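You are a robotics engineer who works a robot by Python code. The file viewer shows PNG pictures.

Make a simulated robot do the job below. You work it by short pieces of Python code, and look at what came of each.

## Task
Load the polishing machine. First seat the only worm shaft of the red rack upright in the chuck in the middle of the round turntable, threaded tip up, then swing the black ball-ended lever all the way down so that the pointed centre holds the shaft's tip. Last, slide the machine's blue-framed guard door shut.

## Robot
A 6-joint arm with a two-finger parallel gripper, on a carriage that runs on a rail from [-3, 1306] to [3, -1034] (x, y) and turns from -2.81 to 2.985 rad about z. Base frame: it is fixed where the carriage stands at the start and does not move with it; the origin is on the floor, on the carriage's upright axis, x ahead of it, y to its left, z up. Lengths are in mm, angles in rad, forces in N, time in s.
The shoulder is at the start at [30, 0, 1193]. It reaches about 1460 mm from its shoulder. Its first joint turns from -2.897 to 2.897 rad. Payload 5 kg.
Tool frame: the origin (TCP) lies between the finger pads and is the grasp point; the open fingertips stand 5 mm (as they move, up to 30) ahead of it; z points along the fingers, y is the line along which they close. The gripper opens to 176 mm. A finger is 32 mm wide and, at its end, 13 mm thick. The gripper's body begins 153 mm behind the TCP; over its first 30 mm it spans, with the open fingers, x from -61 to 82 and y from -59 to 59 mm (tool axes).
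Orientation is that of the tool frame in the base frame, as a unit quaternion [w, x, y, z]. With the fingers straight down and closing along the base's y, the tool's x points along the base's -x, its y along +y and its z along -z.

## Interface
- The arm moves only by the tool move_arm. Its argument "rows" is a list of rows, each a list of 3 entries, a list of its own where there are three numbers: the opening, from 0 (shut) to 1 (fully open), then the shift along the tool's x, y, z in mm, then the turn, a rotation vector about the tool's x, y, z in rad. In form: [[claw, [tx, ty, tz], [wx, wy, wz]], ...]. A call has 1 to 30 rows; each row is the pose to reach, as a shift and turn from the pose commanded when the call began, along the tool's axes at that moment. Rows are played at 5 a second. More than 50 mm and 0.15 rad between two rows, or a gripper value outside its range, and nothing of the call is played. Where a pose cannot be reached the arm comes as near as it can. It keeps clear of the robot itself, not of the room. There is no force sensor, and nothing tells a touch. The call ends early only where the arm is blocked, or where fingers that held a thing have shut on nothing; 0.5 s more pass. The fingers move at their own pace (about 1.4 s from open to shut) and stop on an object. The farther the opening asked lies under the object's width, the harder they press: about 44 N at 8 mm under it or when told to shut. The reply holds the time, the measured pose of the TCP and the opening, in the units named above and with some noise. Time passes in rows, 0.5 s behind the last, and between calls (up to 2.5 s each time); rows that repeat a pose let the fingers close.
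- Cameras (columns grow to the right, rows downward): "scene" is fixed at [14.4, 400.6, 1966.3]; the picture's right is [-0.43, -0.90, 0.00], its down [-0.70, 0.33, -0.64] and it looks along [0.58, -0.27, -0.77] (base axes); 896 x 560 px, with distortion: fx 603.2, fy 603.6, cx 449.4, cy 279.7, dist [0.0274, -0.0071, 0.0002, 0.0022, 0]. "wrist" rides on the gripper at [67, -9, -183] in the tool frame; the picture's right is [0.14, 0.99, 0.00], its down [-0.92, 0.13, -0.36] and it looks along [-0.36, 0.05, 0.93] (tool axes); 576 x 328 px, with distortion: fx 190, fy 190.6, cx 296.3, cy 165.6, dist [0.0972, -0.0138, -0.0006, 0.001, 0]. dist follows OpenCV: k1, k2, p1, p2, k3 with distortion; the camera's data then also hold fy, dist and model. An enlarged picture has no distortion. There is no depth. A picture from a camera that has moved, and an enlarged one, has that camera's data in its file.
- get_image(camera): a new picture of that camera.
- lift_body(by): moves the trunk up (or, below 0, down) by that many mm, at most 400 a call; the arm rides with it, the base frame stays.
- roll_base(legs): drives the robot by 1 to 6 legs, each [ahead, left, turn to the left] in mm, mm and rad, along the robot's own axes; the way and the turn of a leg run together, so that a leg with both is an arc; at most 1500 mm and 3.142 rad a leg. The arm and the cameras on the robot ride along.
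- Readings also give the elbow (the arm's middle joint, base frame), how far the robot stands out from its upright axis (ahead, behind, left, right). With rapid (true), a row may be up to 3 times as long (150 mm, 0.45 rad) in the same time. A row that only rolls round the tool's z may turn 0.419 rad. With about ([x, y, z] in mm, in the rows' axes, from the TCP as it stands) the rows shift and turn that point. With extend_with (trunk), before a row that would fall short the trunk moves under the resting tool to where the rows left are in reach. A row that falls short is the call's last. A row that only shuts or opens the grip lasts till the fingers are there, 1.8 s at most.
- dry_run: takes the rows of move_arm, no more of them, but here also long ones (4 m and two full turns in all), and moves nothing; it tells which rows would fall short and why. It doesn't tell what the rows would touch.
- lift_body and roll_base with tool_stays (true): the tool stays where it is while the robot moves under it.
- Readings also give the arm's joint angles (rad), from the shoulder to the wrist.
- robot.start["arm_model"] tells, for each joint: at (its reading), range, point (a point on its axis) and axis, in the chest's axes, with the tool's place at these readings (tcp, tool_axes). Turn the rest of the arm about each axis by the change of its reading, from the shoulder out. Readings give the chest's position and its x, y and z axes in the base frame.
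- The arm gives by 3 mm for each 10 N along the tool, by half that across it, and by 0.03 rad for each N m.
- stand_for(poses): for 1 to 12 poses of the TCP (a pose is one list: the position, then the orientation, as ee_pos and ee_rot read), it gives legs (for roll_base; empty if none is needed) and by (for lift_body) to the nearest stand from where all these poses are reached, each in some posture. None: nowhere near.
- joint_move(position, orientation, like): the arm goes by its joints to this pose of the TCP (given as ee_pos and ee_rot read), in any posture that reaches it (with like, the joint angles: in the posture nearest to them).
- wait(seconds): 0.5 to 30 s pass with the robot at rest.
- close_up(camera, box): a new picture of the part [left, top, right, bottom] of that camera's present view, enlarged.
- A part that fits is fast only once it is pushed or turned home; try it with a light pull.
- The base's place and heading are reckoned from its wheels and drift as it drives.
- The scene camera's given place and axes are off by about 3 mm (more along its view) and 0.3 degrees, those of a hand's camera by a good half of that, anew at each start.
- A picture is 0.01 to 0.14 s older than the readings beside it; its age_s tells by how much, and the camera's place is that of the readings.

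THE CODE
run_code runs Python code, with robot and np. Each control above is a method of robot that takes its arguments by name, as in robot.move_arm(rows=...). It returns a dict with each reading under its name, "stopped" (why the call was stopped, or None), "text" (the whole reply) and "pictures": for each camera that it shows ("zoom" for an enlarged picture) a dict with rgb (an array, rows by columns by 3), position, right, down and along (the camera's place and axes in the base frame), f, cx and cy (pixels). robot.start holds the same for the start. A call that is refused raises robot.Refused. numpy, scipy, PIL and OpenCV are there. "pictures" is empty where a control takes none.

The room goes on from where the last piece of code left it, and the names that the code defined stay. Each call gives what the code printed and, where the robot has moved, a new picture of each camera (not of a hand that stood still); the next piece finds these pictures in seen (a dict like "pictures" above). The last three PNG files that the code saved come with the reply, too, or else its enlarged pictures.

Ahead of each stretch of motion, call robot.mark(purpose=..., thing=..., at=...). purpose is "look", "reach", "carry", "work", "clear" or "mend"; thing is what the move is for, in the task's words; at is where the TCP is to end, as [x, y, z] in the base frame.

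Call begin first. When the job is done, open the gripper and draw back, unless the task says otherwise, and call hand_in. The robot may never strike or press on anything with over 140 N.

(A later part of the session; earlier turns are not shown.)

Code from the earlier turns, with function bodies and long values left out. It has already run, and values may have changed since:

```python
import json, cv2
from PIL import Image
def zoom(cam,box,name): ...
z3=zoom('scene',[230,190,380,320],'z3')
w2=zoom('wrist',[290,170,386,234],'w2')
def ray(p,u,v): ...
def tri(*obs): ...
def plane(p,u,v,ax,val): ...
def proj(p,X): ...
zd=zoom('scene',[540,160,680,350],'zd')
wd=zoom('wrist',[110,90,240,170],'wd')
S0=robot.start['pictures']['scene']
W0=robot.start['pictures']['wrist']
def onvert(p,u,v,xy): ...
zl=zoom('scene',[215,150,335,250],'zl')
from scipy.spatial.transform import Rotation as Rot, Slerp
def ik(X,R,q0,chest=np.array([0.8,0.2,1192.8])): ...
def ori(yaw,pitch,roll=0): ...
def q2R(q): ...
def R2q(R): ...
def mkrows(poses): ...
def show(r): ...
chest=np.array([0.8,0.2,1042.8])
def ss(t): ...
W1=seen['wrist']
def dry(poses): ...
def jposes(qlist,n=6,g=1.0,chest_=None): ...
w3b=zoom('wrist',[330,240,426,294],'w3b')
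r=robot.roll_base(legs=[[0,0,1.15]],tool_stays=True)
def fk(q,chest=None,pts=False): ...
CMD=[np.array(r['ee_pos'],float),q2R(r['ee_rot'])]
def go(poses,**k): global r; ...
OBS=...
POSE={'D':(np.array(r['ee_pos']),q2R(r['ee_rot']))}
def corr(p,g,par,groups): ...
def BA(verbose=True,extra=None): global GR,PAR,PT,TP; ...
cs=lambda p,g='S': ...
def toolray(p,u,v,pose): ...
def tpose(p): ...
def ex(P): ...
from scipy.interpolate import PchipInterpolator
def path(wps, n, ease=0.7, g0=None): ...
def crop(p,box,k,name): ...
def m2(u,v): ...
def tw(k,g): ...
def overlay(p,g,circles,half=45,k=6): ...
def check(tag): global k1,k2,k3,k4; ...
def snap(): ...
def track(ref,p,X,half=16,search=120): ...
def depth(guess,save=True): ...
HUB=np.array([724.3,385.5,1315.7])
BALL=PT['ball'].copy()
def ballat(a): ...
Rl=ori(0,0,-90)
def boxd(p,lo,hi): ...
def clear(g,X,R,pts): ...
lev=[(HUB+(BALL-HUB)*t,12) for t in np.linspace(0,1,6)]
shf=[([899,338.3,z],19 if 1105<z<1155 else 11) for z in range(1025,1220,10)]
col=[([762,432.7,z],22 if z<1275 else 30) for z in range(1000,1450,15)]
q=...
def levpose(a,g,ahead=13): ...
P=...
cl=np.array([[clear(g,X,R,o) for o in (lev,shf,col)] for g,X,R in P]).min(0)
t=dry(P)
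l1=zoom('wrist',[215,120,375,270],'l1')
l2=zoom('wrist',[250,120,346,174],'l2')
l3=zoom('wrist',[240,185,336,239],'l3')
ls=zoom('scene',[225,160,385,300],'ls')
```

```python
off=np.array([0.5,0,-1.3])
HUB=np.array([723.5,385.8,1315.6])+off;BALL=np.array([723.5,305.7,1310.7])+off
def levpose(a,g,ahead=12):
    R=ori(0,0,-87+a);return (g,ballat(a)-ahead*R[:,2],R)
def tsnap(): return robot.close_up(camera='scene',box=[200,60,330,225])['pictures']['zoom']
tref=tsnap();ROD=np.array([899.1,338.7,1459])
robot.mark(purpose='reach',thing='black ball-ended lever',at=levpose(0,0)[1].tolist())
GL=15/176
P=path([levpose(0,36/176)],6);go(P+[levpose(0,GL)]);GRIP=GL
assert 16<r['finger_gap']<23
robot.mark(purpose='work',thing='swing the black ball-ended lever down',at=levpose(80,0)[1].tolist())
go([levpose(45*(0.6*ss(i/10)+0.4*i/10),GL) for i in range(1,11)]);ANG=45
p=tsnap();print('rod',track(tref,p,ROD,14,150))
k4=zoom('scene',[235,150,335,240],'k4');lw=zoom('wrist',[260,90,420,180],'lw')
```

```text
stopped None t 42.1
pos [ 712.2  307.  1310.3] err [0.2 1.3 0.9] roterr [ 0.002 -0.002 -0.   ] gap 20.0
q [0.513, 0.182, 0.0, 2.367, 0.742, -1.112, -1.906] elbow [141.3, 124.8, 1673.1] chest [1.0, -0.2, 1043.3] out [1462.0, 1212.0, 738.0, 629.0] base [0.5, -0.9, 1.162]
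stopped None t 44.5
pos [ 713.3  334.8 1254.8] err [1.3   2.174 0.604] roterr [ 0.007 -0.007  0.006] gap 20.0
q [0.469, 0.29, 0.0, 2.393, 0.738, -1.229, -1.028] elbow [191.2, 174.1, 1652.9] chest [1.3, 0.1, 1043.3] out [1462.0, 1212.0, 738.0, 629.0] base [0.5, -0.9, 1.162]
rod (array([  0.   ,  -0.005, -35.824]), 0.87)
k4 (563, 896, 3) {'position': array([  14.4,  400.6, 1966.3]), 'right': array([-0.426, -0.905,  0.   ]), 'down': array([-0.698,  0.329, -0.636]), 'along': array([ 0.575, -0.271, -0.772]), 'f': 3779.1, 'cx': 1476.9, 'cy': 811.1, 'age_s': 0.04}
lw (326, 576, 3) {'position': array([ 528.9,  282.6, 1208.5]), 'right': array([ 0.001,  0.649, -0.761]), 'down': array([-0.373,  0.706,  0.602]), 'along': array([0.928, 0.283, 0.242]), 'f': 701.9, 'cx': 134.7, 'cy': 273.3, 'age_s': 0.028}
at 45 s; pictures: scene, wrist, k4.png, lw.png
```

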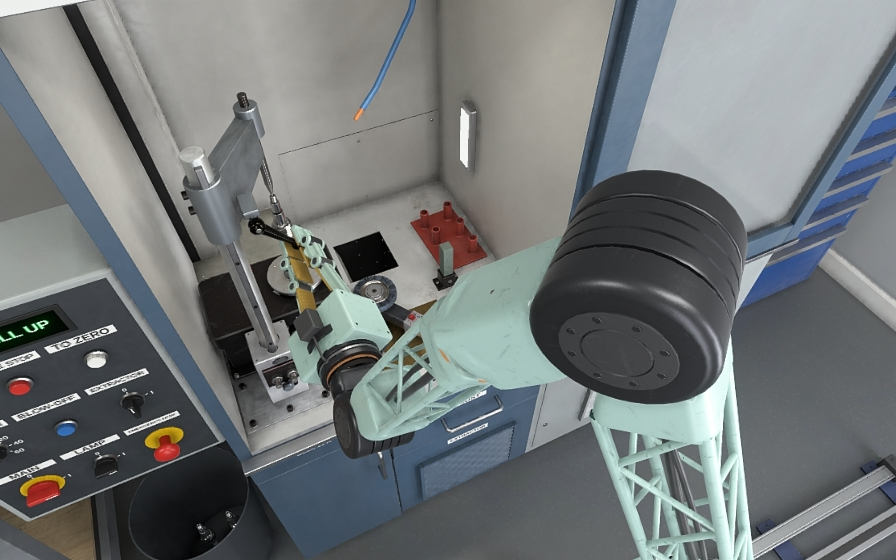

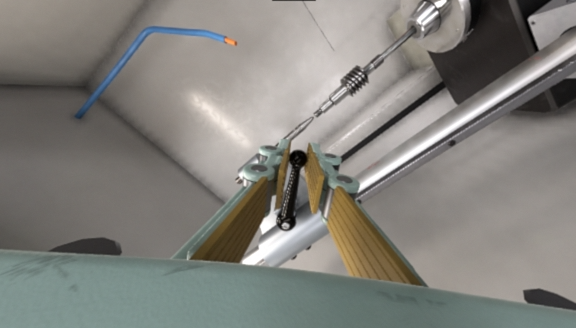

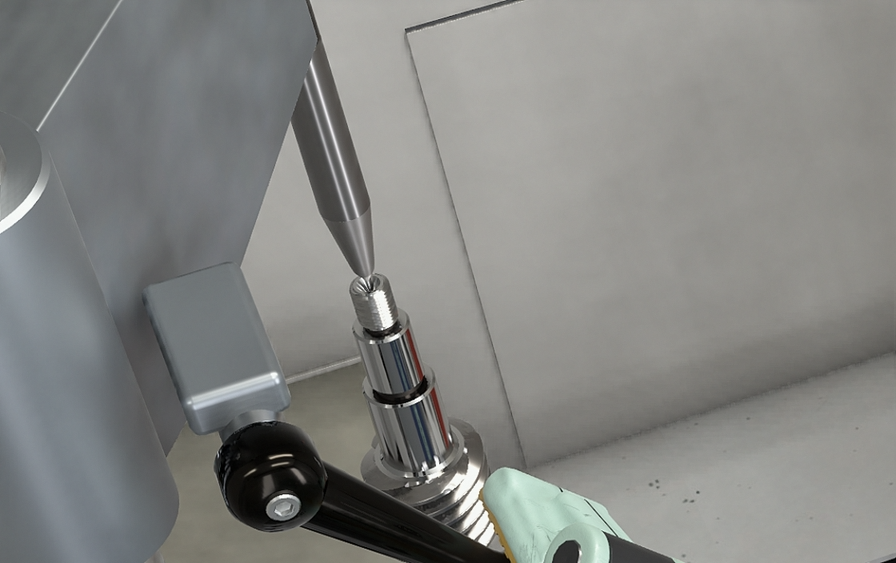

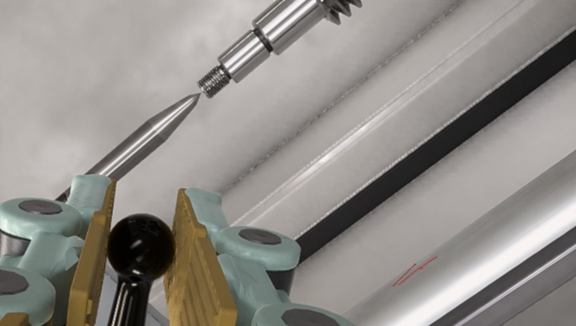

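```python
def levstate():
    X=np.array(r['ee_pos'])+12*q2R(r['ee_rot'])[:,2];v=X-(HUB-off)+[0,-1,0.4];v0=BALL-HUB
    a=np.degrees(np.arctan2(-v[2],-v[1])-np.arctan2(-v0[2],-v0[1]))
    print('cmd',ANG,'meas',round(a,1),'radius',round(np.hypot(v[1],v[2]),1),'rod',track(tref,tsnap(),ROD,14,150));return a
levstate()
go([levpose(a,GL) for a in (47.5,50,52)]);ANG=52
a=levstate()
k4=zoom('scene',[235,150,335,240],'k4');lw=zoom('wrist',[275,85,371,139],'lw')
```

```text
cmd 45 meas 45.8 radius 79.6 rod (array([  0.   ,  -0.007, -35.823]), 0.87)
stopped None t 45.4
pos [ 713.1  342.6 1248. ] err [ 1.1    2.253 -0.164] roterr [ 0.005 -0.003  0.001] gap 20.0
q [0.456, 0.304, 0.0, 2.384, 0.757, -1.234, -0.911] elbow [191.3, 183.0, 1649.1] chest [1.1, 0.3, 1043.3] out [1462.0, 1212.0, 737.0, 629.0] base [0.5, -0.9, 1.162]
cmd 52 meas 53.2 radius 80.4 rod (array([  0.  ,  -0.01, -38.34]), 0.97)
k4 (563, 896, 3) {'position': array([  14.4,  400.6, 1966.3]), 'right': array([-0.426, -0.905,  0.   ]), 'down': array([-0.698,  0.329, -0.636]), 'along': array([ 0.575, -0.271, -0.772]), 'f': 3779.1, 'cx': 1476.9, 'cy': 811.1, 'age_s': 0.041}
lw (326, 576, 3) {'position': array([ 529.4,  296.3, 1199.2]), 'right': array([ 0.002,  0.737, -0.676]), 'down': array([-0.368,  0.629,  0.685]), 'along': array([0.93 , 0.247, 0.273]), 'f': 1155.8, 'cx': 129.3, 'cy': 482.4, 'age_s': 0.03}
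at 45 s; pictures: scene, wrist, k4.png, lw.png
```

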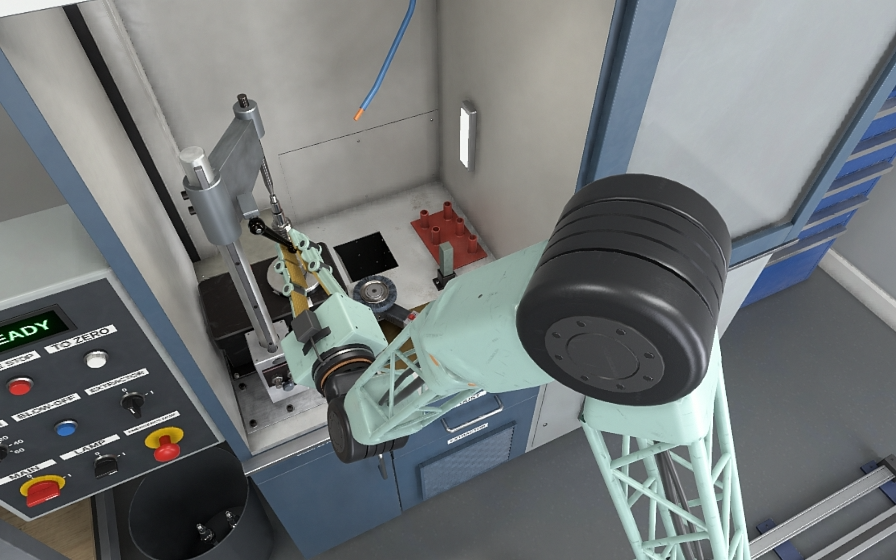

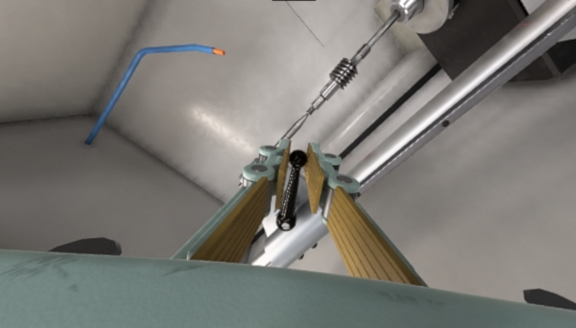

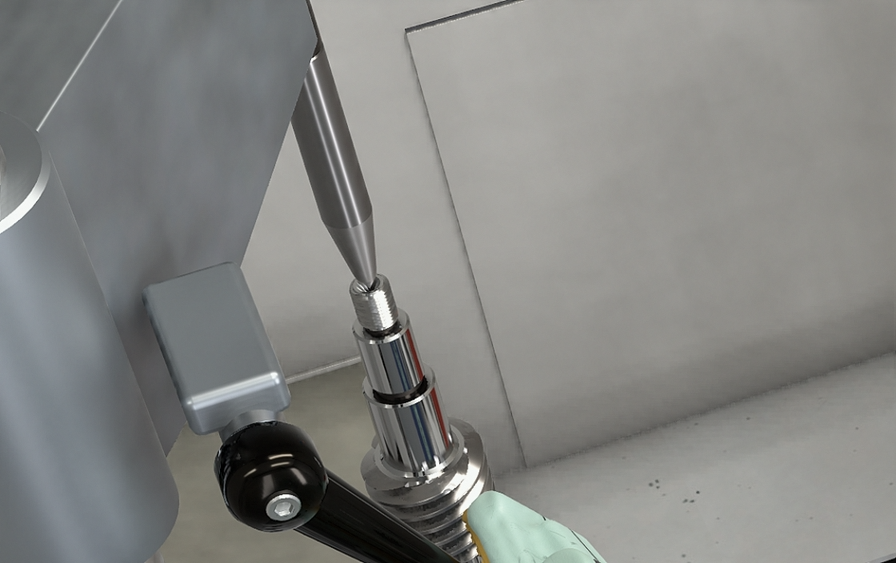

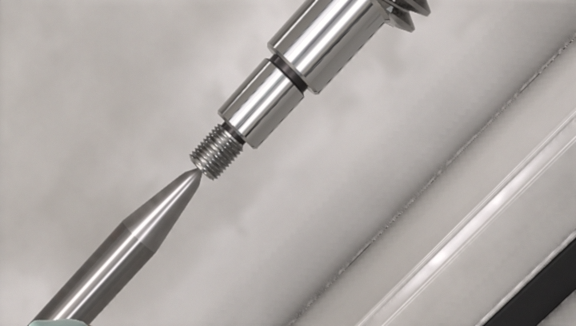

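```python
while ANG<100:
    go([levpose(ANG+d,GL) for d in (2,4)]);ANG+=4
    a=levstate()
    if ANG-a>1.2: break
k4=zoom('scene',[235,170,335,260],'k4');lw=zoom('wrist',[255,75,351,129],'lw')
```

```text
stopped None t 46.1
pos [ 712.9  348.1 1244.7] err [ 0.9    3.029 -0.454] roterr [ 0.003 -0.002  0.003] gap 20.0
q [0.447, 0.311, 0.0, 2.381, 0.764, -1.237, -0.843] elbow [194.6, 184.5, 1648.3] chest [1.2, 0.2, 1043.3] out [1462.0, 1212.0, 738.0, 629.0] base [0.5, -0.9, 1.162]
cmd 56 meas 57.8 radius 80.4 rod (array([  0.   ,  -0.021, -39.486]), 0.91)
stopped None t 47.1
pos [ 712.   353.2 1243. ] err [0.    3.206 0.519] roterr [ 0.007 -0.002  0.002] gap 20.0
q [0.44, 0.318, 0.0, 2.375, 0.771, -1.243, -0.771] elbow [196.2, 192.2, 1647.0] chest [1.0, 0.2, 1043.4] out [1462.0, 1212.0, 738.0, 629.0] base [0.5, -0.9, 1.162]
cmd 60 meas 61.6 radius 79.6 rod (array([  0.   ,   0.017, -40.404]), 0.96)
stopped None t 47.8
pos [ 713.2  357.6 1241.8] err [1.2   2.509 1.641] roterr [ 0.006 -0.005  0.004] gap 20.0
q [0.433, 0.326, 0.0, 2.372, 0.775, -1.248, -0.7] elbow [199.3, 195.8, 1644.7] chest [1.1, 0.2, 1043.3] out [1462.0, 1212.0, 738.0, 629.0] base [0.5, -0.9, 1.162]
cmd 64 meas 64.8 radius 78.9 rod (array([  0.   ,  -0.015, -41.108]), 0.88)
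stopped None t 48.5
pos [ 712.2  364.1 1239.4] err [0.2   3.763 1.203] roterr [ 0.003 -0.003  0.005] gap 20.0
q [0.424, 0.332, 0.0, 2.365, 0.784, -1.248, -0.637] elbow [200.6, 197.9, 1642.7] chest [1.0, 0.1, 1043.3] out [1462.0, 1212.0, 738.0, 629.0] base [0.5, -0.9, 1.162]
cmd 68 meas 69.9 radius 79.1 rod (array([  0.   ,  -0.019, -41.531]), 0.95)
stopped None t 49.2
pos [ 712.9  368.1 1237.5] err [0.9   2.392 0.894] roterr [ 0.014 -0.001  0.004] gap 20.0
q [0.415, 0.337, 0.0, 2.358, 0.796, -1.248, -0.564] elbow [203.3, 201.0, 1638.5] chest [1.0, 0.1, 1043.4] out [1462.0, 1212.0, 738.0, 629.0] base [0.5, -0.9, 1.162]
cmd 72 meas 73.0 radius 79.9 rod (array([  0.   ,  -0.019, -41.569]), 0.94)
stopped None t 50.0
pos [ 713.7  374.1 1236.8] err [1.7   2.923 1.406] roterr [0.005 0.003 0.003] gap 20.0
q [0.408, 0.34, 0.0, 2.351, 0.805, -1.244, -0.504] elbow [199.0, 206.2, 1638.6] chest [1.0, 0.1, 1043.4] out [1462.0, 1212.0, 738.0, 629.0] base [0.5, -0.9, 1.162]
cmd 76 meas 77.3 radius 79.5 rod (array([  0.   ,  -0.018, -41.575]), 0.94)
stopped None t 50.7
pos [ 712.7  377.7 1236.8] err [0.7   0.984 2.234] roterr [-0.007 -0.004  0.002] gap 20.0
q [0.403, 0.346, 0.0, 2.347, 0.806, -1.253, -0.447] elbow [204.7, 210.0, 1641.0] chest [1.0, -0.4, 1043.4] out [1462.0, 1212.0, 739.0, 629.0] base [0.5, -1.1, 1.162]
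cmd 80 meas 79.9 radius 78.9 rod (array([  0.   ,  -0.018, -41.565]), 0.94)
stopped None t 51.5
pos [ 712.8  378.  1237.2] err [ 0.8   -4.3    3.073] roterr [-0.003 -0.003 -0.01 ] gap 20.0
q [0.396, 0.349, 0.0, 2.34, 0.826, -1.257, -0.382] elbow [202.8, 211.7, 1640.7] chest [0.8, -0.4, 1043.4] out [1462.0, 1212.0, 739.0, 630.0] base [0.5, -1.1, 1.161]
cmd 84 meas 80.0 radius 78.5 rod (array([  0.   ,  -0.018, -41.565]), 0.94)
k4 (563, 896, 3) {'position': array([  14.4,  400.6, 1966.3]), 'right': array([-0.426, -0.905,  0.   ]), 'down': array([-0.698,  0.329, -0.636]), 'along': array([ 0.575, -0.271, -0.772]), 'f': 3779.1, 'cx': 1477.2, 'cy': 686.1, 'age_s': 0.05}
lw (326, 576, 3) {'position': array([ 529.5,  365.4, 1170. ]), 'right': array([ 0.009,  0.981, -0.193]), 'down': array([-0.364,  0.183,  0.913]), 'along': array([0.931, 0.061, 0.359]), 'f': 1151.2, 'cx': 248.4, 'cy': 540.2, 'age_s': 0.039}
at 52 s; pictures: scene, wrist, k4.png, lw.png
```

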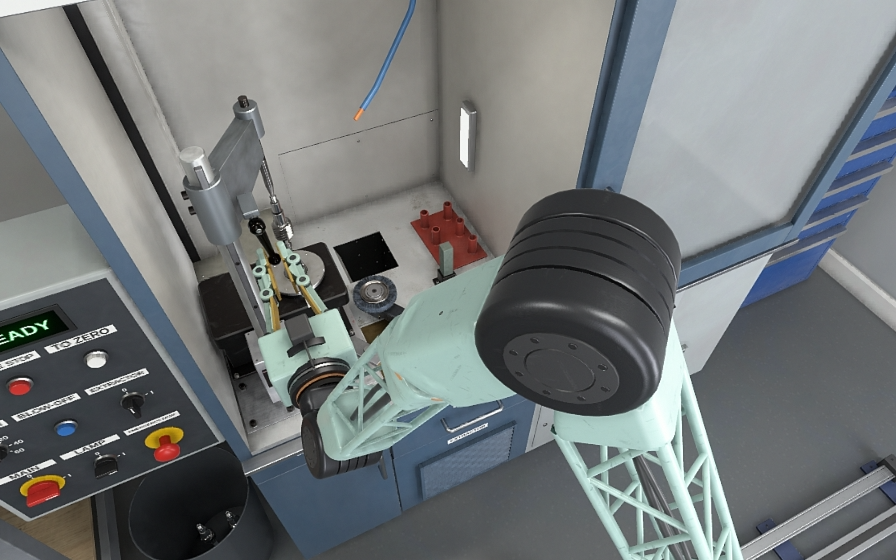

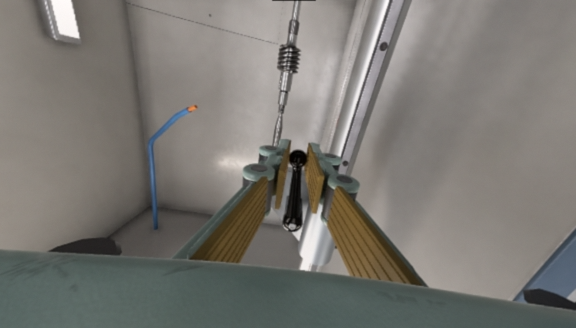

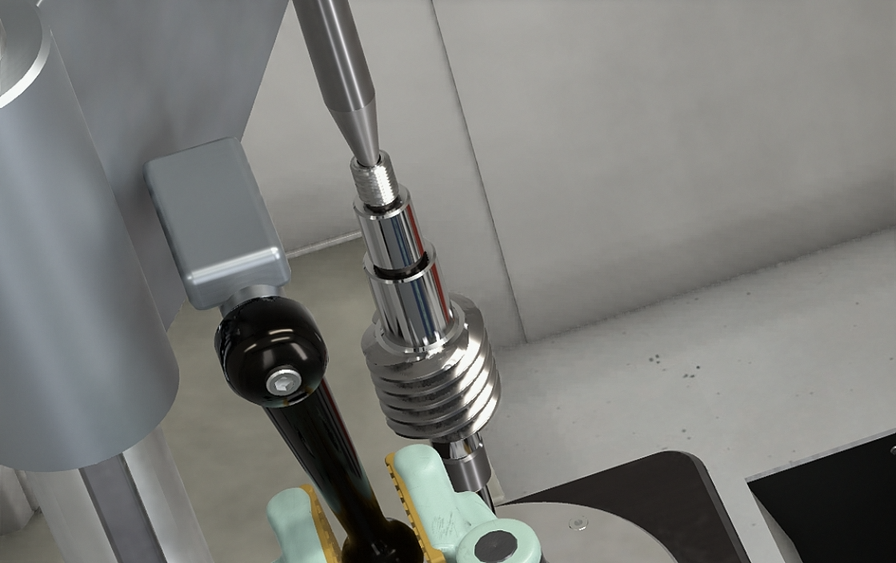

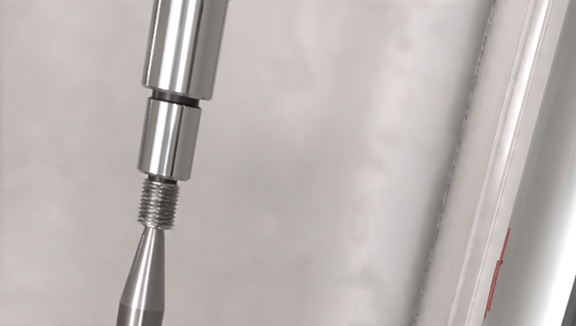

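```python
robot.mark(purpose='clear',thing='black ball-ended lever',at=[660,375,1235])
go([levpose(79.2,GL),levpose(79.2,36/176)]);GRIP=36/176
print('rod',track(tref,tsnap(),ROD,14,150))
czd,cwd=cs(zd),cs(wd,'A')
print('handle low foot',tri((czd,371,352),(cwd,360,158)))
print('handle low corner',tri((czd,405,390),(cwd,357,112)))
print('handle up corner',tri((czd,482,135),(cwd,166,163)))
print('door corner',tri((czd,293,527),(cwd,476,133)))
print('floor corner',tri((czd,257,514),(cwd,490,155)))
for n,(u,v) in dict(fl_front_right=(545,333),fl_front_left=(251,456),door_corner=(558,337),rail_left=(245,473),door_r=(797,240)).items():
    print(n,plane(cs(S0),u,v,2,828))
zp=zoom('scene',[90,250,300,500],'zp')
cw=crop(W1,(370,130,530,240),7,'cw1');cw=crop(W0,(360,120,520,230),7,'cw0')
```

```text
stopped None t 52.6
pos [ 712.   376.6 1233.7] err [ 0.     0.996 -1.001] roterr [0.005 0.002 0.001] gap 36.0
q [0.401, 0.346, 0.0, 2.349, 0.812, -1.253, -0.452] elbow [200.2, 206.9, 1639.2] chest [0.6, 0.5, 1043.9] out [1462.0, 1212.0, 738.0, 629.0] base [0.5, -0.9, 1.162]
rod (array([  0.   ,  -0.016, -41.561]), 0.94)
handle low foot (array([ 612.235, -189.984, 1013.753]), [1.0, 1.0])
handle low corner (array([ 570.355, -187.975, 1020.035]), [0.8, 0.8])
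handle up corner (array([ 568.456, -186.432, 1257.242]), [0.0, 0.0])
door corner (array([ 615.75 , -157.903,  813.677]), [1.4, 1.4])
floor corner (array([ 639.879, -141.945,  809.975]), [0.3, 0.3])
fl_front_right [ 631.128 -134.266  828.   ]
fl_front_left [628.763 541.984 828.   ]
door_corner [ 609.08  -155.137  828.   ]
rail_left [599.729 560.539 828.   ]
door_r [ 604.092 -864.937  828.   ]
zp (563, 896, 3) {'position': array([  14.4,  400.6, 1966.3]), 'right': array([-0.426, -0.905,  0.   ]), 'down': array([-0.698,  0.329, -0.636]), 'along': array([ 0.575, -0.271, -0.772]), 'f': 1365.1, 'cx': 1015.3, 'cy': 67.0, 'age_s': 0.035}
at 53 s; pictures: scene, wrist, zp.png, cw1.png, cw0.png
```

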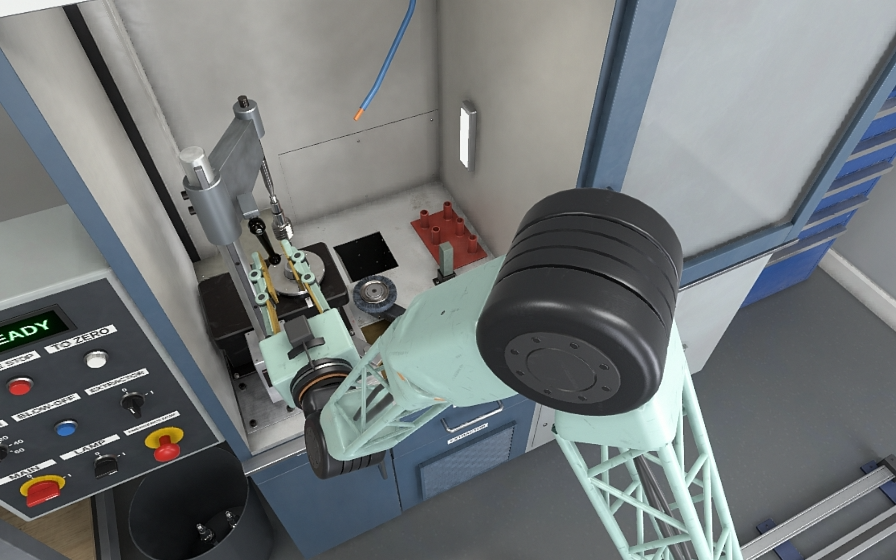

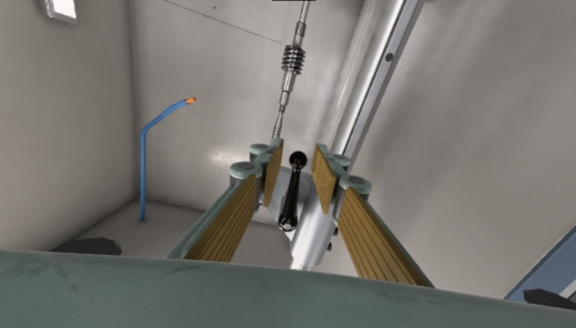

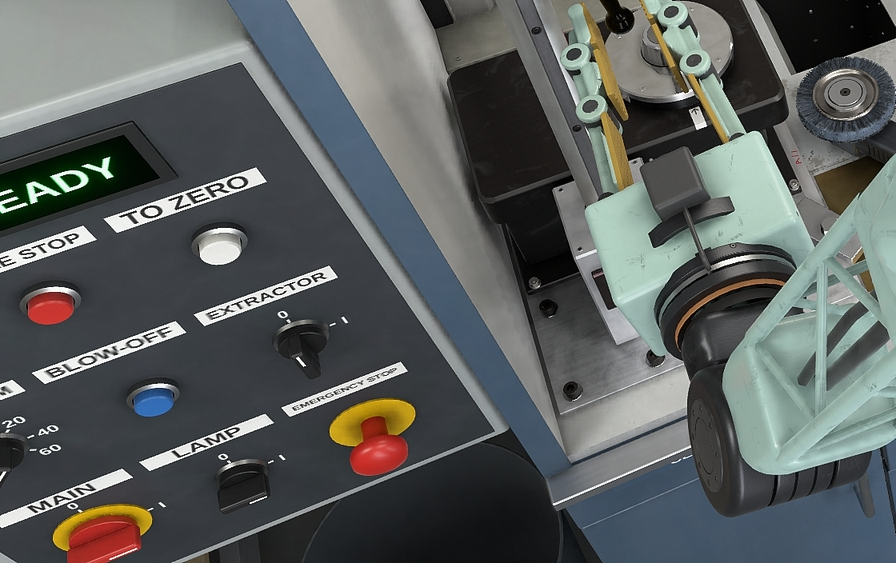

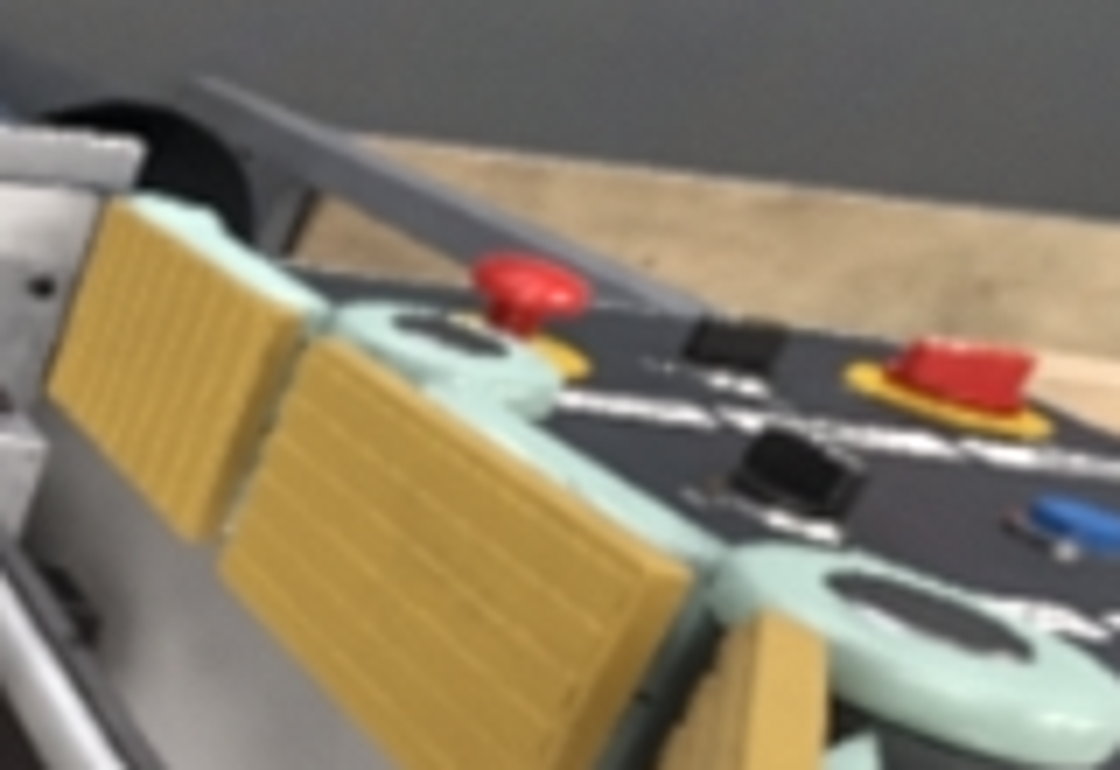

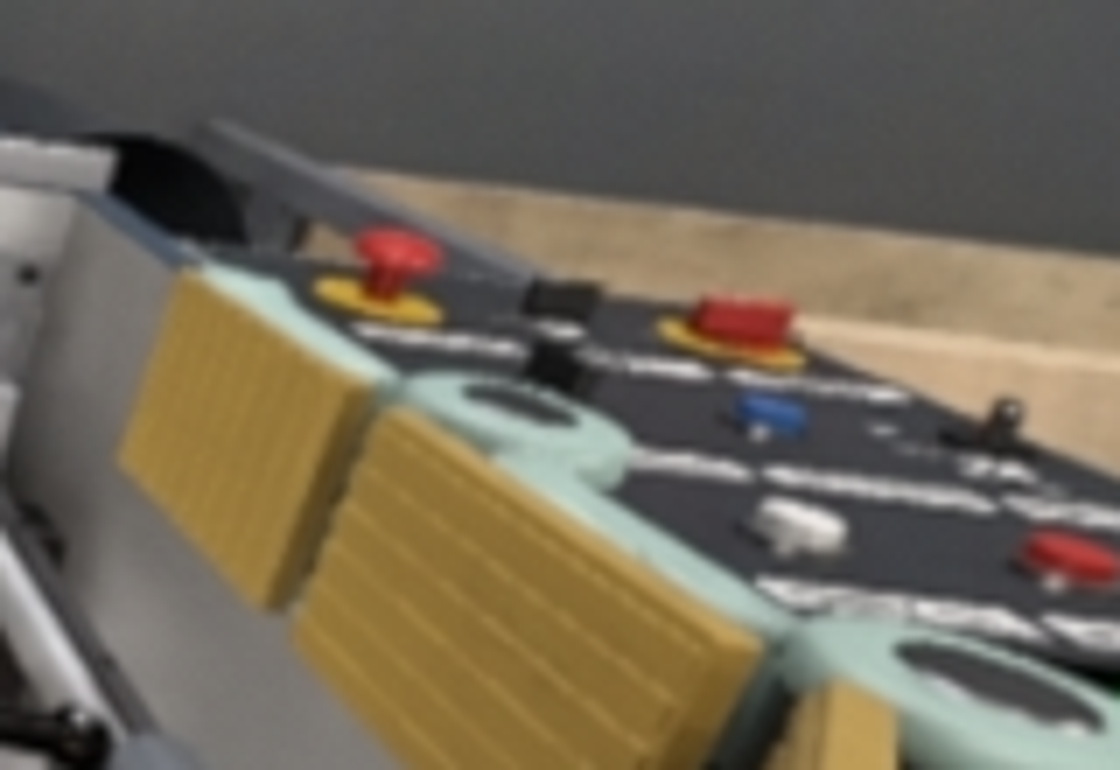

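```python
print('estop',tri((cs(zp),379,455),(cs(W0,'A'),*cw(398,250))),'white',tri((cs(zp),219,249),(cs(W0,'A'),*cw(803,518))))
print('post',[plane(cs(zp),u,v,0,640) for u,v in[(570,462),(548,476),(283,0),(228,0)]])
for pitch,z,y0,y1 in [(40,1205,0,20),(55,1215,0,20),(60,1220,0,20),(25,1225,-25,20),(30,1225,-20,30),(45,1130,0,20),(50,1100,0,20),(35,1225,0,20),(55,1070,0,20)]:
    q=np.array(r['joint angles']);Q=[]
    for y in np.linspace(530,-187,37):
        yaw=y0+(y1-y0)*(y+187)/717;R=ori(yaw,pitch)
        q,e=ik(np.array([568,y,z])-10*R[:,2],R,q,chest);Q.append(q)
    Q=np.array(Q);print(pitch,z,y0,y1,'q1',Q[:,0].min().round(2),'q3max',Q[:,3].max().round(2),'q4',Q[:,4].min().round(2),Q[:,4].max().round(2),'q5',Q[:,5].min().round(2),Q[:,5].max().round(2),'max dq/20mm',abs(np.diff(Q,axis=0)).max().round(2))
```

```text
estop (array([603.663, 645.294, 998.35 ]), [1.0, 1.0]) white (array([ 623.677,  646.102, 1257.268]), [1.1, 1.1])
post [array([640.   , 541.768, 809.076]), array([640.   , 563.656, 800.668]), array([ 640.   ,  544.002, 1418.887]), array([ 640.   ,  567.616, 1430.007])]
40 1205 0 20 q1 0.23 q3max 2.47 q4 1.68 4.55 q5 -0.48 -0.02 max dq/20mm 1.47
55 1215 0 20 q1 0.3 q3max 2.27 q4 2.61 3.71 q5 -0.6 -0.44 max dq/20mm 0.08
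60 1220 0 20 q1 0.32 q3max 2.2 q4 2.76 3.55 q5 -0.7 -0.57 max dq/20mm 0.06
25 1225 -25 20 q1 0.18 q3max 2.62 q4 0.32 1.16 q5 -0.67 -0.42 max dq/20mm 0.06
30 1225 -20 30 q1 0.29 q3max 2.57 q4 -0.14 1.04 q5 -0.41 -0.23 max dq/20mm 0.08
45 1130 0 20 q1 0.25 q3max 2.53 q4 -1.66 1.78 q5 -0.41 -0.06 max dq/20mm 0.54
50 1100 0 20 q1 0.28 q3max 2.51 q4 1.33 1.98 q5 -0.37 0.37 max dq/20mm 0.19
35 1225 0 20 q1 0.21 q3max 2.5 q4 -1.61 1.6 q5 -0.53 -0.07 max dq/20mm 0.55
55 1070 0 20 q1 0.3 q3max 2.49 q4 2.06 4.31 q5 -0.36 -0.06 max dq/20mm 0.42
at 53 s; pictures: none, as the robot has not moved
```

```python
Rd=ori(0,55);HB=np.array([568.,-186.8,1195]);Xd=HB-np.array([4,0,0])
q0=ik(CMD[0],CMD[1],r['joint angles'],chest)[0]
qA=ik(CMD[0]-[28,0,0],CMD[1],q0,chest)[0]
qA2=ik(CMD[0]-[56,3,0],ori(0,1,-7),q0,chest)[0]
qB=ik(np.array([590.,250,1245]),ori(3,17),q0,chest)[0]
qD=ik(np.array([505.,-130,1230]),ori(0,51),[1.7,0,0,2.2,0.5,.5,0],chest)[0]
qE=ik(Xd+[-48,0,22],Rd,qD,chest)[0]
Q=np.array([q0,qA,qA2,qB,qD,qE]);print(Q)
Xs=np.array([fk(q,chest)[0] for q in Q]);d=np.r_[0,np.cumsum(np.linalg.norm(np.diff(Xs,axis=0),axis=1))]
I=PchipInterpolator(d,Q);N=26;P=[]
lev=[(HUB+(ballat(79.2)-HUB)*t,10) for t in np.linspace(0,1,6)]
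hnd=[([568,-187,z],9) for z in range(1020,1262,10)]+[([x,-187,1260],9) for x in range(568,615,10)]+[([622,-167,z],12) for z in range(900,1700,20)]
for i in range(1,N+1):
    s=0.8*ss(i/N)+0.2*i/N;q=I(d[-1]*s);X,R=fk(q,chest);R=Rot.from_matrix(R).as_matrix();g=(36+14*s)/176;P.append((g,X,R))
    print(X.round(),q.round(2),[round(clear(g,X,R,o)) for o in (lev,col,hnd)])
print(dry(P+[(.1,Xd,Rd),(.1,Xd+[0,250,0],Rd),(.1,Xd+[0,500,0],Rd),(.1,Xd+[0,750,0],Rd)]))
q=qE
for y in np.linspace(0,740,11):
    q,e=ik(Xd+[0,y,0],Rd,q,chest);print(q.round(2))
```

```text
[[ 0.402  0.343  0.     2.351  0.811 -1.252 -0.455]
 [ 0.363  0.324  0.     2.391  0.846 -1.278 -0.451]
 [ 0.324  0.293  0.     2.428  0.889 -1.278 -0.444]
 [ 0.492 -0.046  0.     2.551  0.886 -0.797 -0.502]
 [ 1.671 -0.233  0.     2.328  0.657  0.526 -0.997]
 [ 1.764 -0.143  0.     2.252  0.614  0.6   -1.039]]
[ 705.  376. 1235.] [ 0.39  0.34  0.    2.36  0.82 -1.26 -0.45] [8, 6, 462]
[ 693.  376. 1235.] [ 0.38  0.33  0.    2.38  0.83 -1.27 -0.45] [8, 17, 464]
[ 678.  376. 1234.] [ 0.35  0.32  0.    2.4   0.86 -1.28 -0.45] [14, 33, 467]
[ 658.  374. 1233.] [ 0.33  0.3   0.    2.42  0.89 -1.28 -0.44] [30, 52, 471]
[ 647.  360. 1243.] [ 0.33  0.26  0.    2.45  0.89 -1.26 -0.45] [37, 62, 460]
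[ 635.  336. 1252.] [ 0.35  0.2   0.    2.48  0.89 -1.2  -0.45] [48, 78, 439]
[ 620.  307. 1257.] [ 0.38  0.11  0.    2.51  0.89 -1.09 -0.46] [65, 103, 410]
[ 604.  278. 1256.] [ 0.43  0.03  0.    2.54  0.89 -0.96 -0.48] [91, 133, 381]
[ 591.  255. 1248.] [ 0.48 -0.04  0.    2.55  0.89 -0.83 -0.5 ] [113, 158, 359]
[ 588.  236. 1235.] [ 0.54 -0.07  0.    2.55  0.88 -0.71 -0.52] [125, 175, 340]
[ 587.  212. 1222.] [ 0.61 -0.09  0.    2.54  0.88 -0.59 -0.55] [141, 196, 315]
[ 586.  181. 1212.] [ 0.71 -0.12  0.    2.53  0.86 -0.45 -0.59] [165, 221, 284]
[ 584.  147. 1204.] [ 0.82 -0.14  0.    2.52  0.85 -0.32 -0.63] [196, 250, 249]
[ 580.  109. 1199.] [ 0.94 -0.17  0.    2.5   0.82 -0.18 -0.69] [231, 285, 211]
[ 574.   69. 1197.] [ 1.07 -0.18  0.    2.48  0.8  -0.04 -0.74] [269, 322, 172]
[ 565.   30. 1198.] [ 1.19 -0.2   0.    2.46  0.78  0.08 -0.79] [308, 361, 133]
[ 553.   -7. 1202.] [ 1.31 -0.21  0.    2.43  0.75  0.19 -0.84] [346, 400, 99]
[ 541.  -41. 1207.] [ 1.41 -0.22  0.    2.41  0.73  0.29 -0.88] [382, 436, 72]
[ 529.  -71. 1213.] [ 1.5  -0.23  0.    2.39  0.71  0.38 -0.92] [414, 467, 52]
[ 518.  -97. 1219.] [ 1.58 -0.23  0.    2.36  0.68  0.45 -0.96] [441, 493, 29]
[ 509. -118. 1226.] [ 1.64 -0.23  0.    2.34  0.67  0.5  -0.98] [463, 515, 19]
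[ 504. -135. 1231.] [ 1.68 -0.23  0.    2.32  0.65  0.54 -1.  ] [481, 532, 21]
[ 506. -152. 1229.] [ 1.71 -0.21  0.    2.3   0.64  0.56 -1.02] [496, 547, 19]
[ 510. -167. 1224.] [ 1.74 -0.18  0.    2.28  0.63  0.58 -1.03] [509, 560, 16]
[ 514. -179. 1220.] [ 1.75 -0.16  0.    2.26  0.62  0.59 -1.03] [519, 570, 18]
[ 516. -187. 1217.] [ 1.76 -0.14  0.    2.25  0.61  0.6  -1.04] [526, 577, 22]
would fall short: row 12, 13, 14, 15, 16, 17, 18, 19, 20, 21, 22, 23, 24, 25, 26, 27, 28, 29 (row 12: the arm would meet the robot's body; short by 12.0 mm and 0.035 rad; another posture of the arm reaches the last pose; with extend_with the robot looks for a place from which the rows are in reach)
[ 1.7  -0.06  0.    2.23  0.63  0.52 -1.02]
[ 1.53 -0.11  0.    2.28  0.5   0.45 -0.77]
[ 1.34 -0.15  0.    2.31  0.28  0.39 -0.41]
[ 1.14 -0.16  0.    2.31 -0.03  0.37  0.05]
[ 0.94 -0.14  0.    2.3  -0.33  0.4   0.49]
[ 0.75 -0.1   0.    2.27 -0.53  0.46  0.83]
[ 0.59 -0.05  0.    2.22 -0.65  0.54  1.06]
[ 0.46  0.02  0.    2.14 -0.7   0.61  1.21]
[ 0.35  0.09  0.    2.06 -0.72  0.68  1.31]
[ 0.26  0.17  0.    1.95 -0.72  0.75  1.37]
[ 0.19  0.25  0.    1.83 -0.71  0.81  1.4 ]
at 53 s; pictures: scene, wrist
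```

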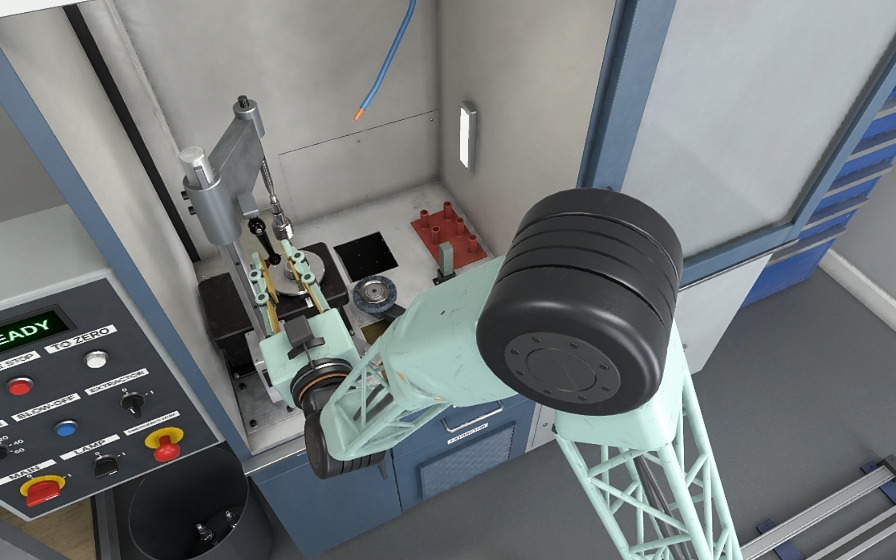

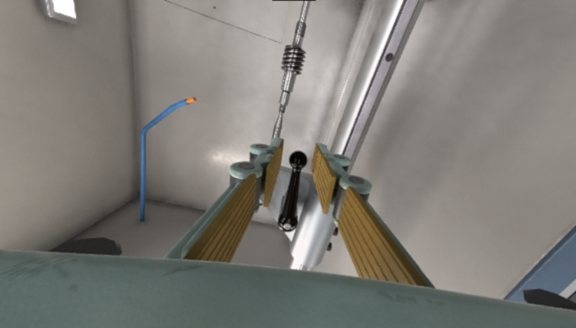

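```python
Rd=ori(0,62);HB=np.array([568.5,-187.3,1108]);Xd=HB-np.array([4,0,0])
qB=ik(np.array([632.,255,1200]),ori(0,17),q0,chest)[0]
qD=ik(np.array([512.,-125,1112]),ori(0,61),[1.7,0,0,2.2,0.5,.5,0],chest)[0]
qE=ik(Xd+[-44,0,8],Rd,qD,chest)[0]
Q=np.array([q0,qA,qA2,qB,qD,qE]);print(Q)
Xs=np.array([fk(q,chest)[0] for q in Q]);d=np.r_[0,np.cumsum(np.linalg.norm(np.diff(Xs,axis=0),axis=1))]
I=PchipInterpolator(d,Q);N=24;P=[]
for i in range(1,N+1):
    s=0.8*ss(i/N)+0.2*i/N;q=I(d[-1]*s);X,R=fk(q,chest);R=Rot.from_matrix(R).as_matrix();g=(36+14*s)/176;P.append((g,X,R))
    print(X.round(),q.round(2),[round(clear(g,X,R,o)) for o in (lev,col,hnd)])
print(dry(P+[(.1,Xd+[0,y,0],Rd) for y in (0,150,300,450,600,750)]))
q=qE
for y in np.linspace(0,740,21):
    q,e=ik(Xd+[0,y,0],Rd,q,chest);print(y,q.round(2))
```

```text
[[ 0.402  0.343  0.     2.351  0.811 -1.252 -0.455]
 [ 0.363  0.324  0.     2.391  0.846 -1.278 -0.451]
 [ 0.324  0.293  0.     2.428  0.889 -1.278 -0.444]
 [ 0.515  0.096  0.     2.533  0.835 -0.89  -0.391]
 [ 1.587 -0.072  0.     2.401  0.542  0.398 -0.884]
 [ 1.711 -0.018  0.     2.326  0.568  0.473 -1.012]]
[ 704.  376. 1235.] [ 0.39  0.34  0.    2.36  0.82 -1.26 -0.45] [8, 7, 462]
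[ 691.  376. 1235.] [ 0.37  0.33  0.    2.38  0.84 -1.28 -0.45] [8, 20, 464]
[ 672.  376. 1233.] [ 0.34  0.31  0.    2.41  0.87 -1.28 -0.45] [18, 38, 468]
[ 654.  370. 1236.] [ 0.32  0.29  0.    2.43  0.89 -1.28 -0.44] [32, 56, 468]
[ 646.  350. 1239.] [ 0.34  0.25  0.    2.46  0.88 -1.24 -0.43] [37, 66, 453]
[ 640.  320. 1232.] [ 0.38  0.19  0.    2.49  0.87 -1.15 -0.42] [43, 86, 423]
[ 635.  286. 1217.] [ 0.44  0.14  0.    2.52  0.86 -1.02 -0.4 ] [58, 111, 389]
[ 632.  257. 1201.] [ 0.51  0.1   0.    2.53  0.84 -0.9  -0.39] [81, 135, 360]
[ 634.  231. 1186.] [ 0.58  0.07  0.    2.53  0.82 -0.78 -0.4 ] [105, 154, 333]
[ 634.  201. 1170.] [ 0.66  0.05  0.    2.53  0.79 -0.66 -0.41] [136, 180, 303]
[ 631.  167. 1155.] [ 0.76  0.02  0.    2.52  0.76 -0.52 -0.44] [173, 211, 269]
[ 624.  130. 1140.] [ 0.86  0.    0.    2.51  0.72 -0.38 -0.48] [214, 247, 231]
[ 614.   92. 1128.] [ 0.97 -0.02  0.    2.5   0.68 -0.24 -0.53] [256, 287, 193]
[ 600.   53. 1118.] [ 1.08 -0.03  0.    2.49  0.65 -0.11 -0.58] [298, 328, 153]
[ 583.   15. 1111.] [ 1.19 -0.05  0.    2.48  0.61  0.02 -0.63] [337, 369, 115]
[ 565.  -20. 1107.] [ 1.29 -0.06  0.    2.46  0.59  0.13 -0.69] [371, 408, 82]
[ 547.  -53. 1106.] [ 1.38 -0.06  0.    2.45  0.57  0.22 -0.75] [403, 445, 60]
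[ 532.  -81. 1107.] [ 1.47 -0.07  0.    2.43  0.55  0.3  -0.8 ] [433, 477, 41]
[ 520. -106. 1109.] [ 1.54 -0.07  0.    2.41  0.54  0.36 -0.85] [459, 504, 21]
[ 511. -127. 1112.] [ 1.59 -0.07  0.    2.4   0.54  0.4  -0.89] [481, 527, 16]
[ 511. -147. 1114.] [ 1.64 -0.06  0.    2.38  0.55  0.43 -0.93] [499, 544, 17]
[ 515. -165. 1115.] [ 1.67 -0.04  0.    2.35  0.56  0.45 -0.97] [513, 558, 13]
[ 519. -179. 1116.] [ 1.7  -0.03  0.    2.34  0.56  0.47 -0.99] [524, 569, 15]
[ 520. -187. 1116.] [ 1.71 -0.02  0.    2.33  0.57  0.47 -1.01] [532, 576, 20]
every row is in reach
0.0 [ 1.66  0.05  0.    2.27  0.55  0.44 -0.95]
37.0 [ 1.59  0.02  0.    2.3   0.5   0.41 -0.84]
74.0 [ 1.5   0.    0.    2.32  0.44  0.38 -0.71]
111.0 [ 1.42 -0.01  0.    2.34  0.35  0.36 -0.56]
148.0 [ 1.33 -0.02  0.    2.35  0.24  0.34 -0.38]
185.0 [ 1.24 -0.03  0.    2.36  0.11  0.33 -0.17]
222.0 [ 1.14 -0.03  0.    2.36 -0.03  0.32  0.04]
259.0 [ 1.05 -0.03  0.    2.36 -0.16  0.33  0.25]
296.0 [ 0.96 -0.02  0.    2.35 -0.28  0.34  0.45]
333.0 [ 0.87 -0.01  0.    2.34 -0.38  0.37  0.62]
370.0 [ 0.79  0.01  0.    2.32 -0.46  0.39  0.77]
407.0 [ 0.71  0.03  0.    2.29 -0.52  0.42  0.89]
444.0 [ 0.64  0.06  0.    2.26 -0.56  0.46  0.99]
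481.0 [ 0.57  0.08  0.    2.23 -0.59  0.49  1.07]
518.0 [ 0.51  0.11  0.    2.19 -0.61  0.52  1.14]
555.0 [ 0.45  0.15  0.    2.15 -0.62  0.55  1.2 ]
592.0 [ 0.4   0.18  0.    2.1  -0.62  0.59  1.24]
629.0 [ 0.35  0.21  0.    2.05 -0.62  0.62  1.28]
666.0 [ 0.31  0.25  0.    2.   -0.62  0.65  1.3 ]
703.0 [ 0.27  0.29  0.    1.94 -0.61  0.69  1.32]
740.0 [ 0.24  0.33  0.    1.88 -0.6   0.72  1.34]
at 53 s; pictures: scene, wrist
```

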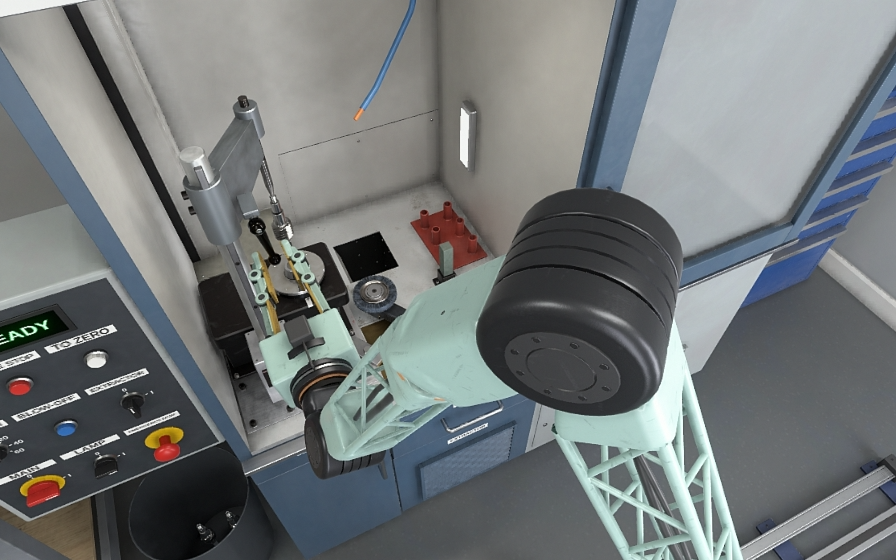

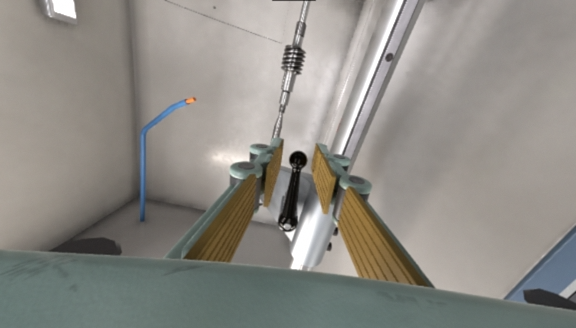

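```python
robot.mark(purpose='reach',thing='handle of the blue-framed guard door',at=Xd.tolist())
go(P);GRIP=50/176
d1=zoom('wrist',[215,90,375,270],'d1');d2=zoom('wrist',[250,100,346,154],'d2')
fin=zoom('scene',[190,85,380,305],'fin')
print('rod',track(tref,tsnap(),ROD,14,150))
c=cs(d1,'X');im=d1['rgb'].copy()
for z in range(1020,1262,20): cv2.circle(im,tuple(int(round(v)) for v in proj(c,[568.5,-187.3,z])),2,(0,255,0),-1)
Image.fromarray(im).resize((1152,652),Image.BICUBIC).save('d1.png')
im=fin['rgb'].copy();cv2.circle(im,tuple(int(round(v)) for v in proj(cs(fin),ballat(80)-off)),2,(0,255,0),-1);Image.fromarray(im).save('fin.png')
```

```text
stopped None t 58.0
pos [ 519.4 -186.8 1115. ] err [-1.1  0.5 -1. ] roterr [ 0.01  -0.002  0.002] gap 48.1
q [1.717, -0.014, 0.0, 2.327, 0.59, 0.48, -1.037] elbow [42.3, 10.2, 1693.8] chest [0.7, 0.5, 1043.9] out [1462.0, 1212.0, 738.0, 629.0] base [0.5, -0.9, 1.162]
d1 (326, 576, 3) {'position': array([ 373.8, -198.5, 1247.2]), 'right': array([-0.124,  0.991, -0.055]), 'down': array([0.643, 0.123, 0.756]), 'along': array([ 0.755,  0.058, -0.653]), 'f': 353.0, 'cx': 290.4, 'cy': 137.8, 'age_s': 0.049}
d2 (326, 576, 3) {'position': array([ 373.8, -198.5, 1247.2]), 'right': array([-0.124,  0.991, -0.055]), 'down': array([0.643, 0.123, 0.756]), 'along': array([ 0.755,  0.058, -0.653]), 'f': 1147.5, 'cx': 278.0, 'cy': 392.9, 'age_s': 0.049}
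fin (563, 896, 3) {'position': array([  14.4,  400.6, 1966.3]), 'right': array([-0.426, -0.905,  0.   ]), 'down': array([-0.698,  0.329, -0.636]), 'along': array([ 0.575, -0.271, -0.772]), 'f': 1548.1, 'cx': 869.1, 'cy': 498.1, 'age_s': 0.027}
rod (array([  0.   ,  -0.014, -41.556]), 0.95)
at 58 s; pictures: scene, wrist, d2.png, d1.png, fin.png
```

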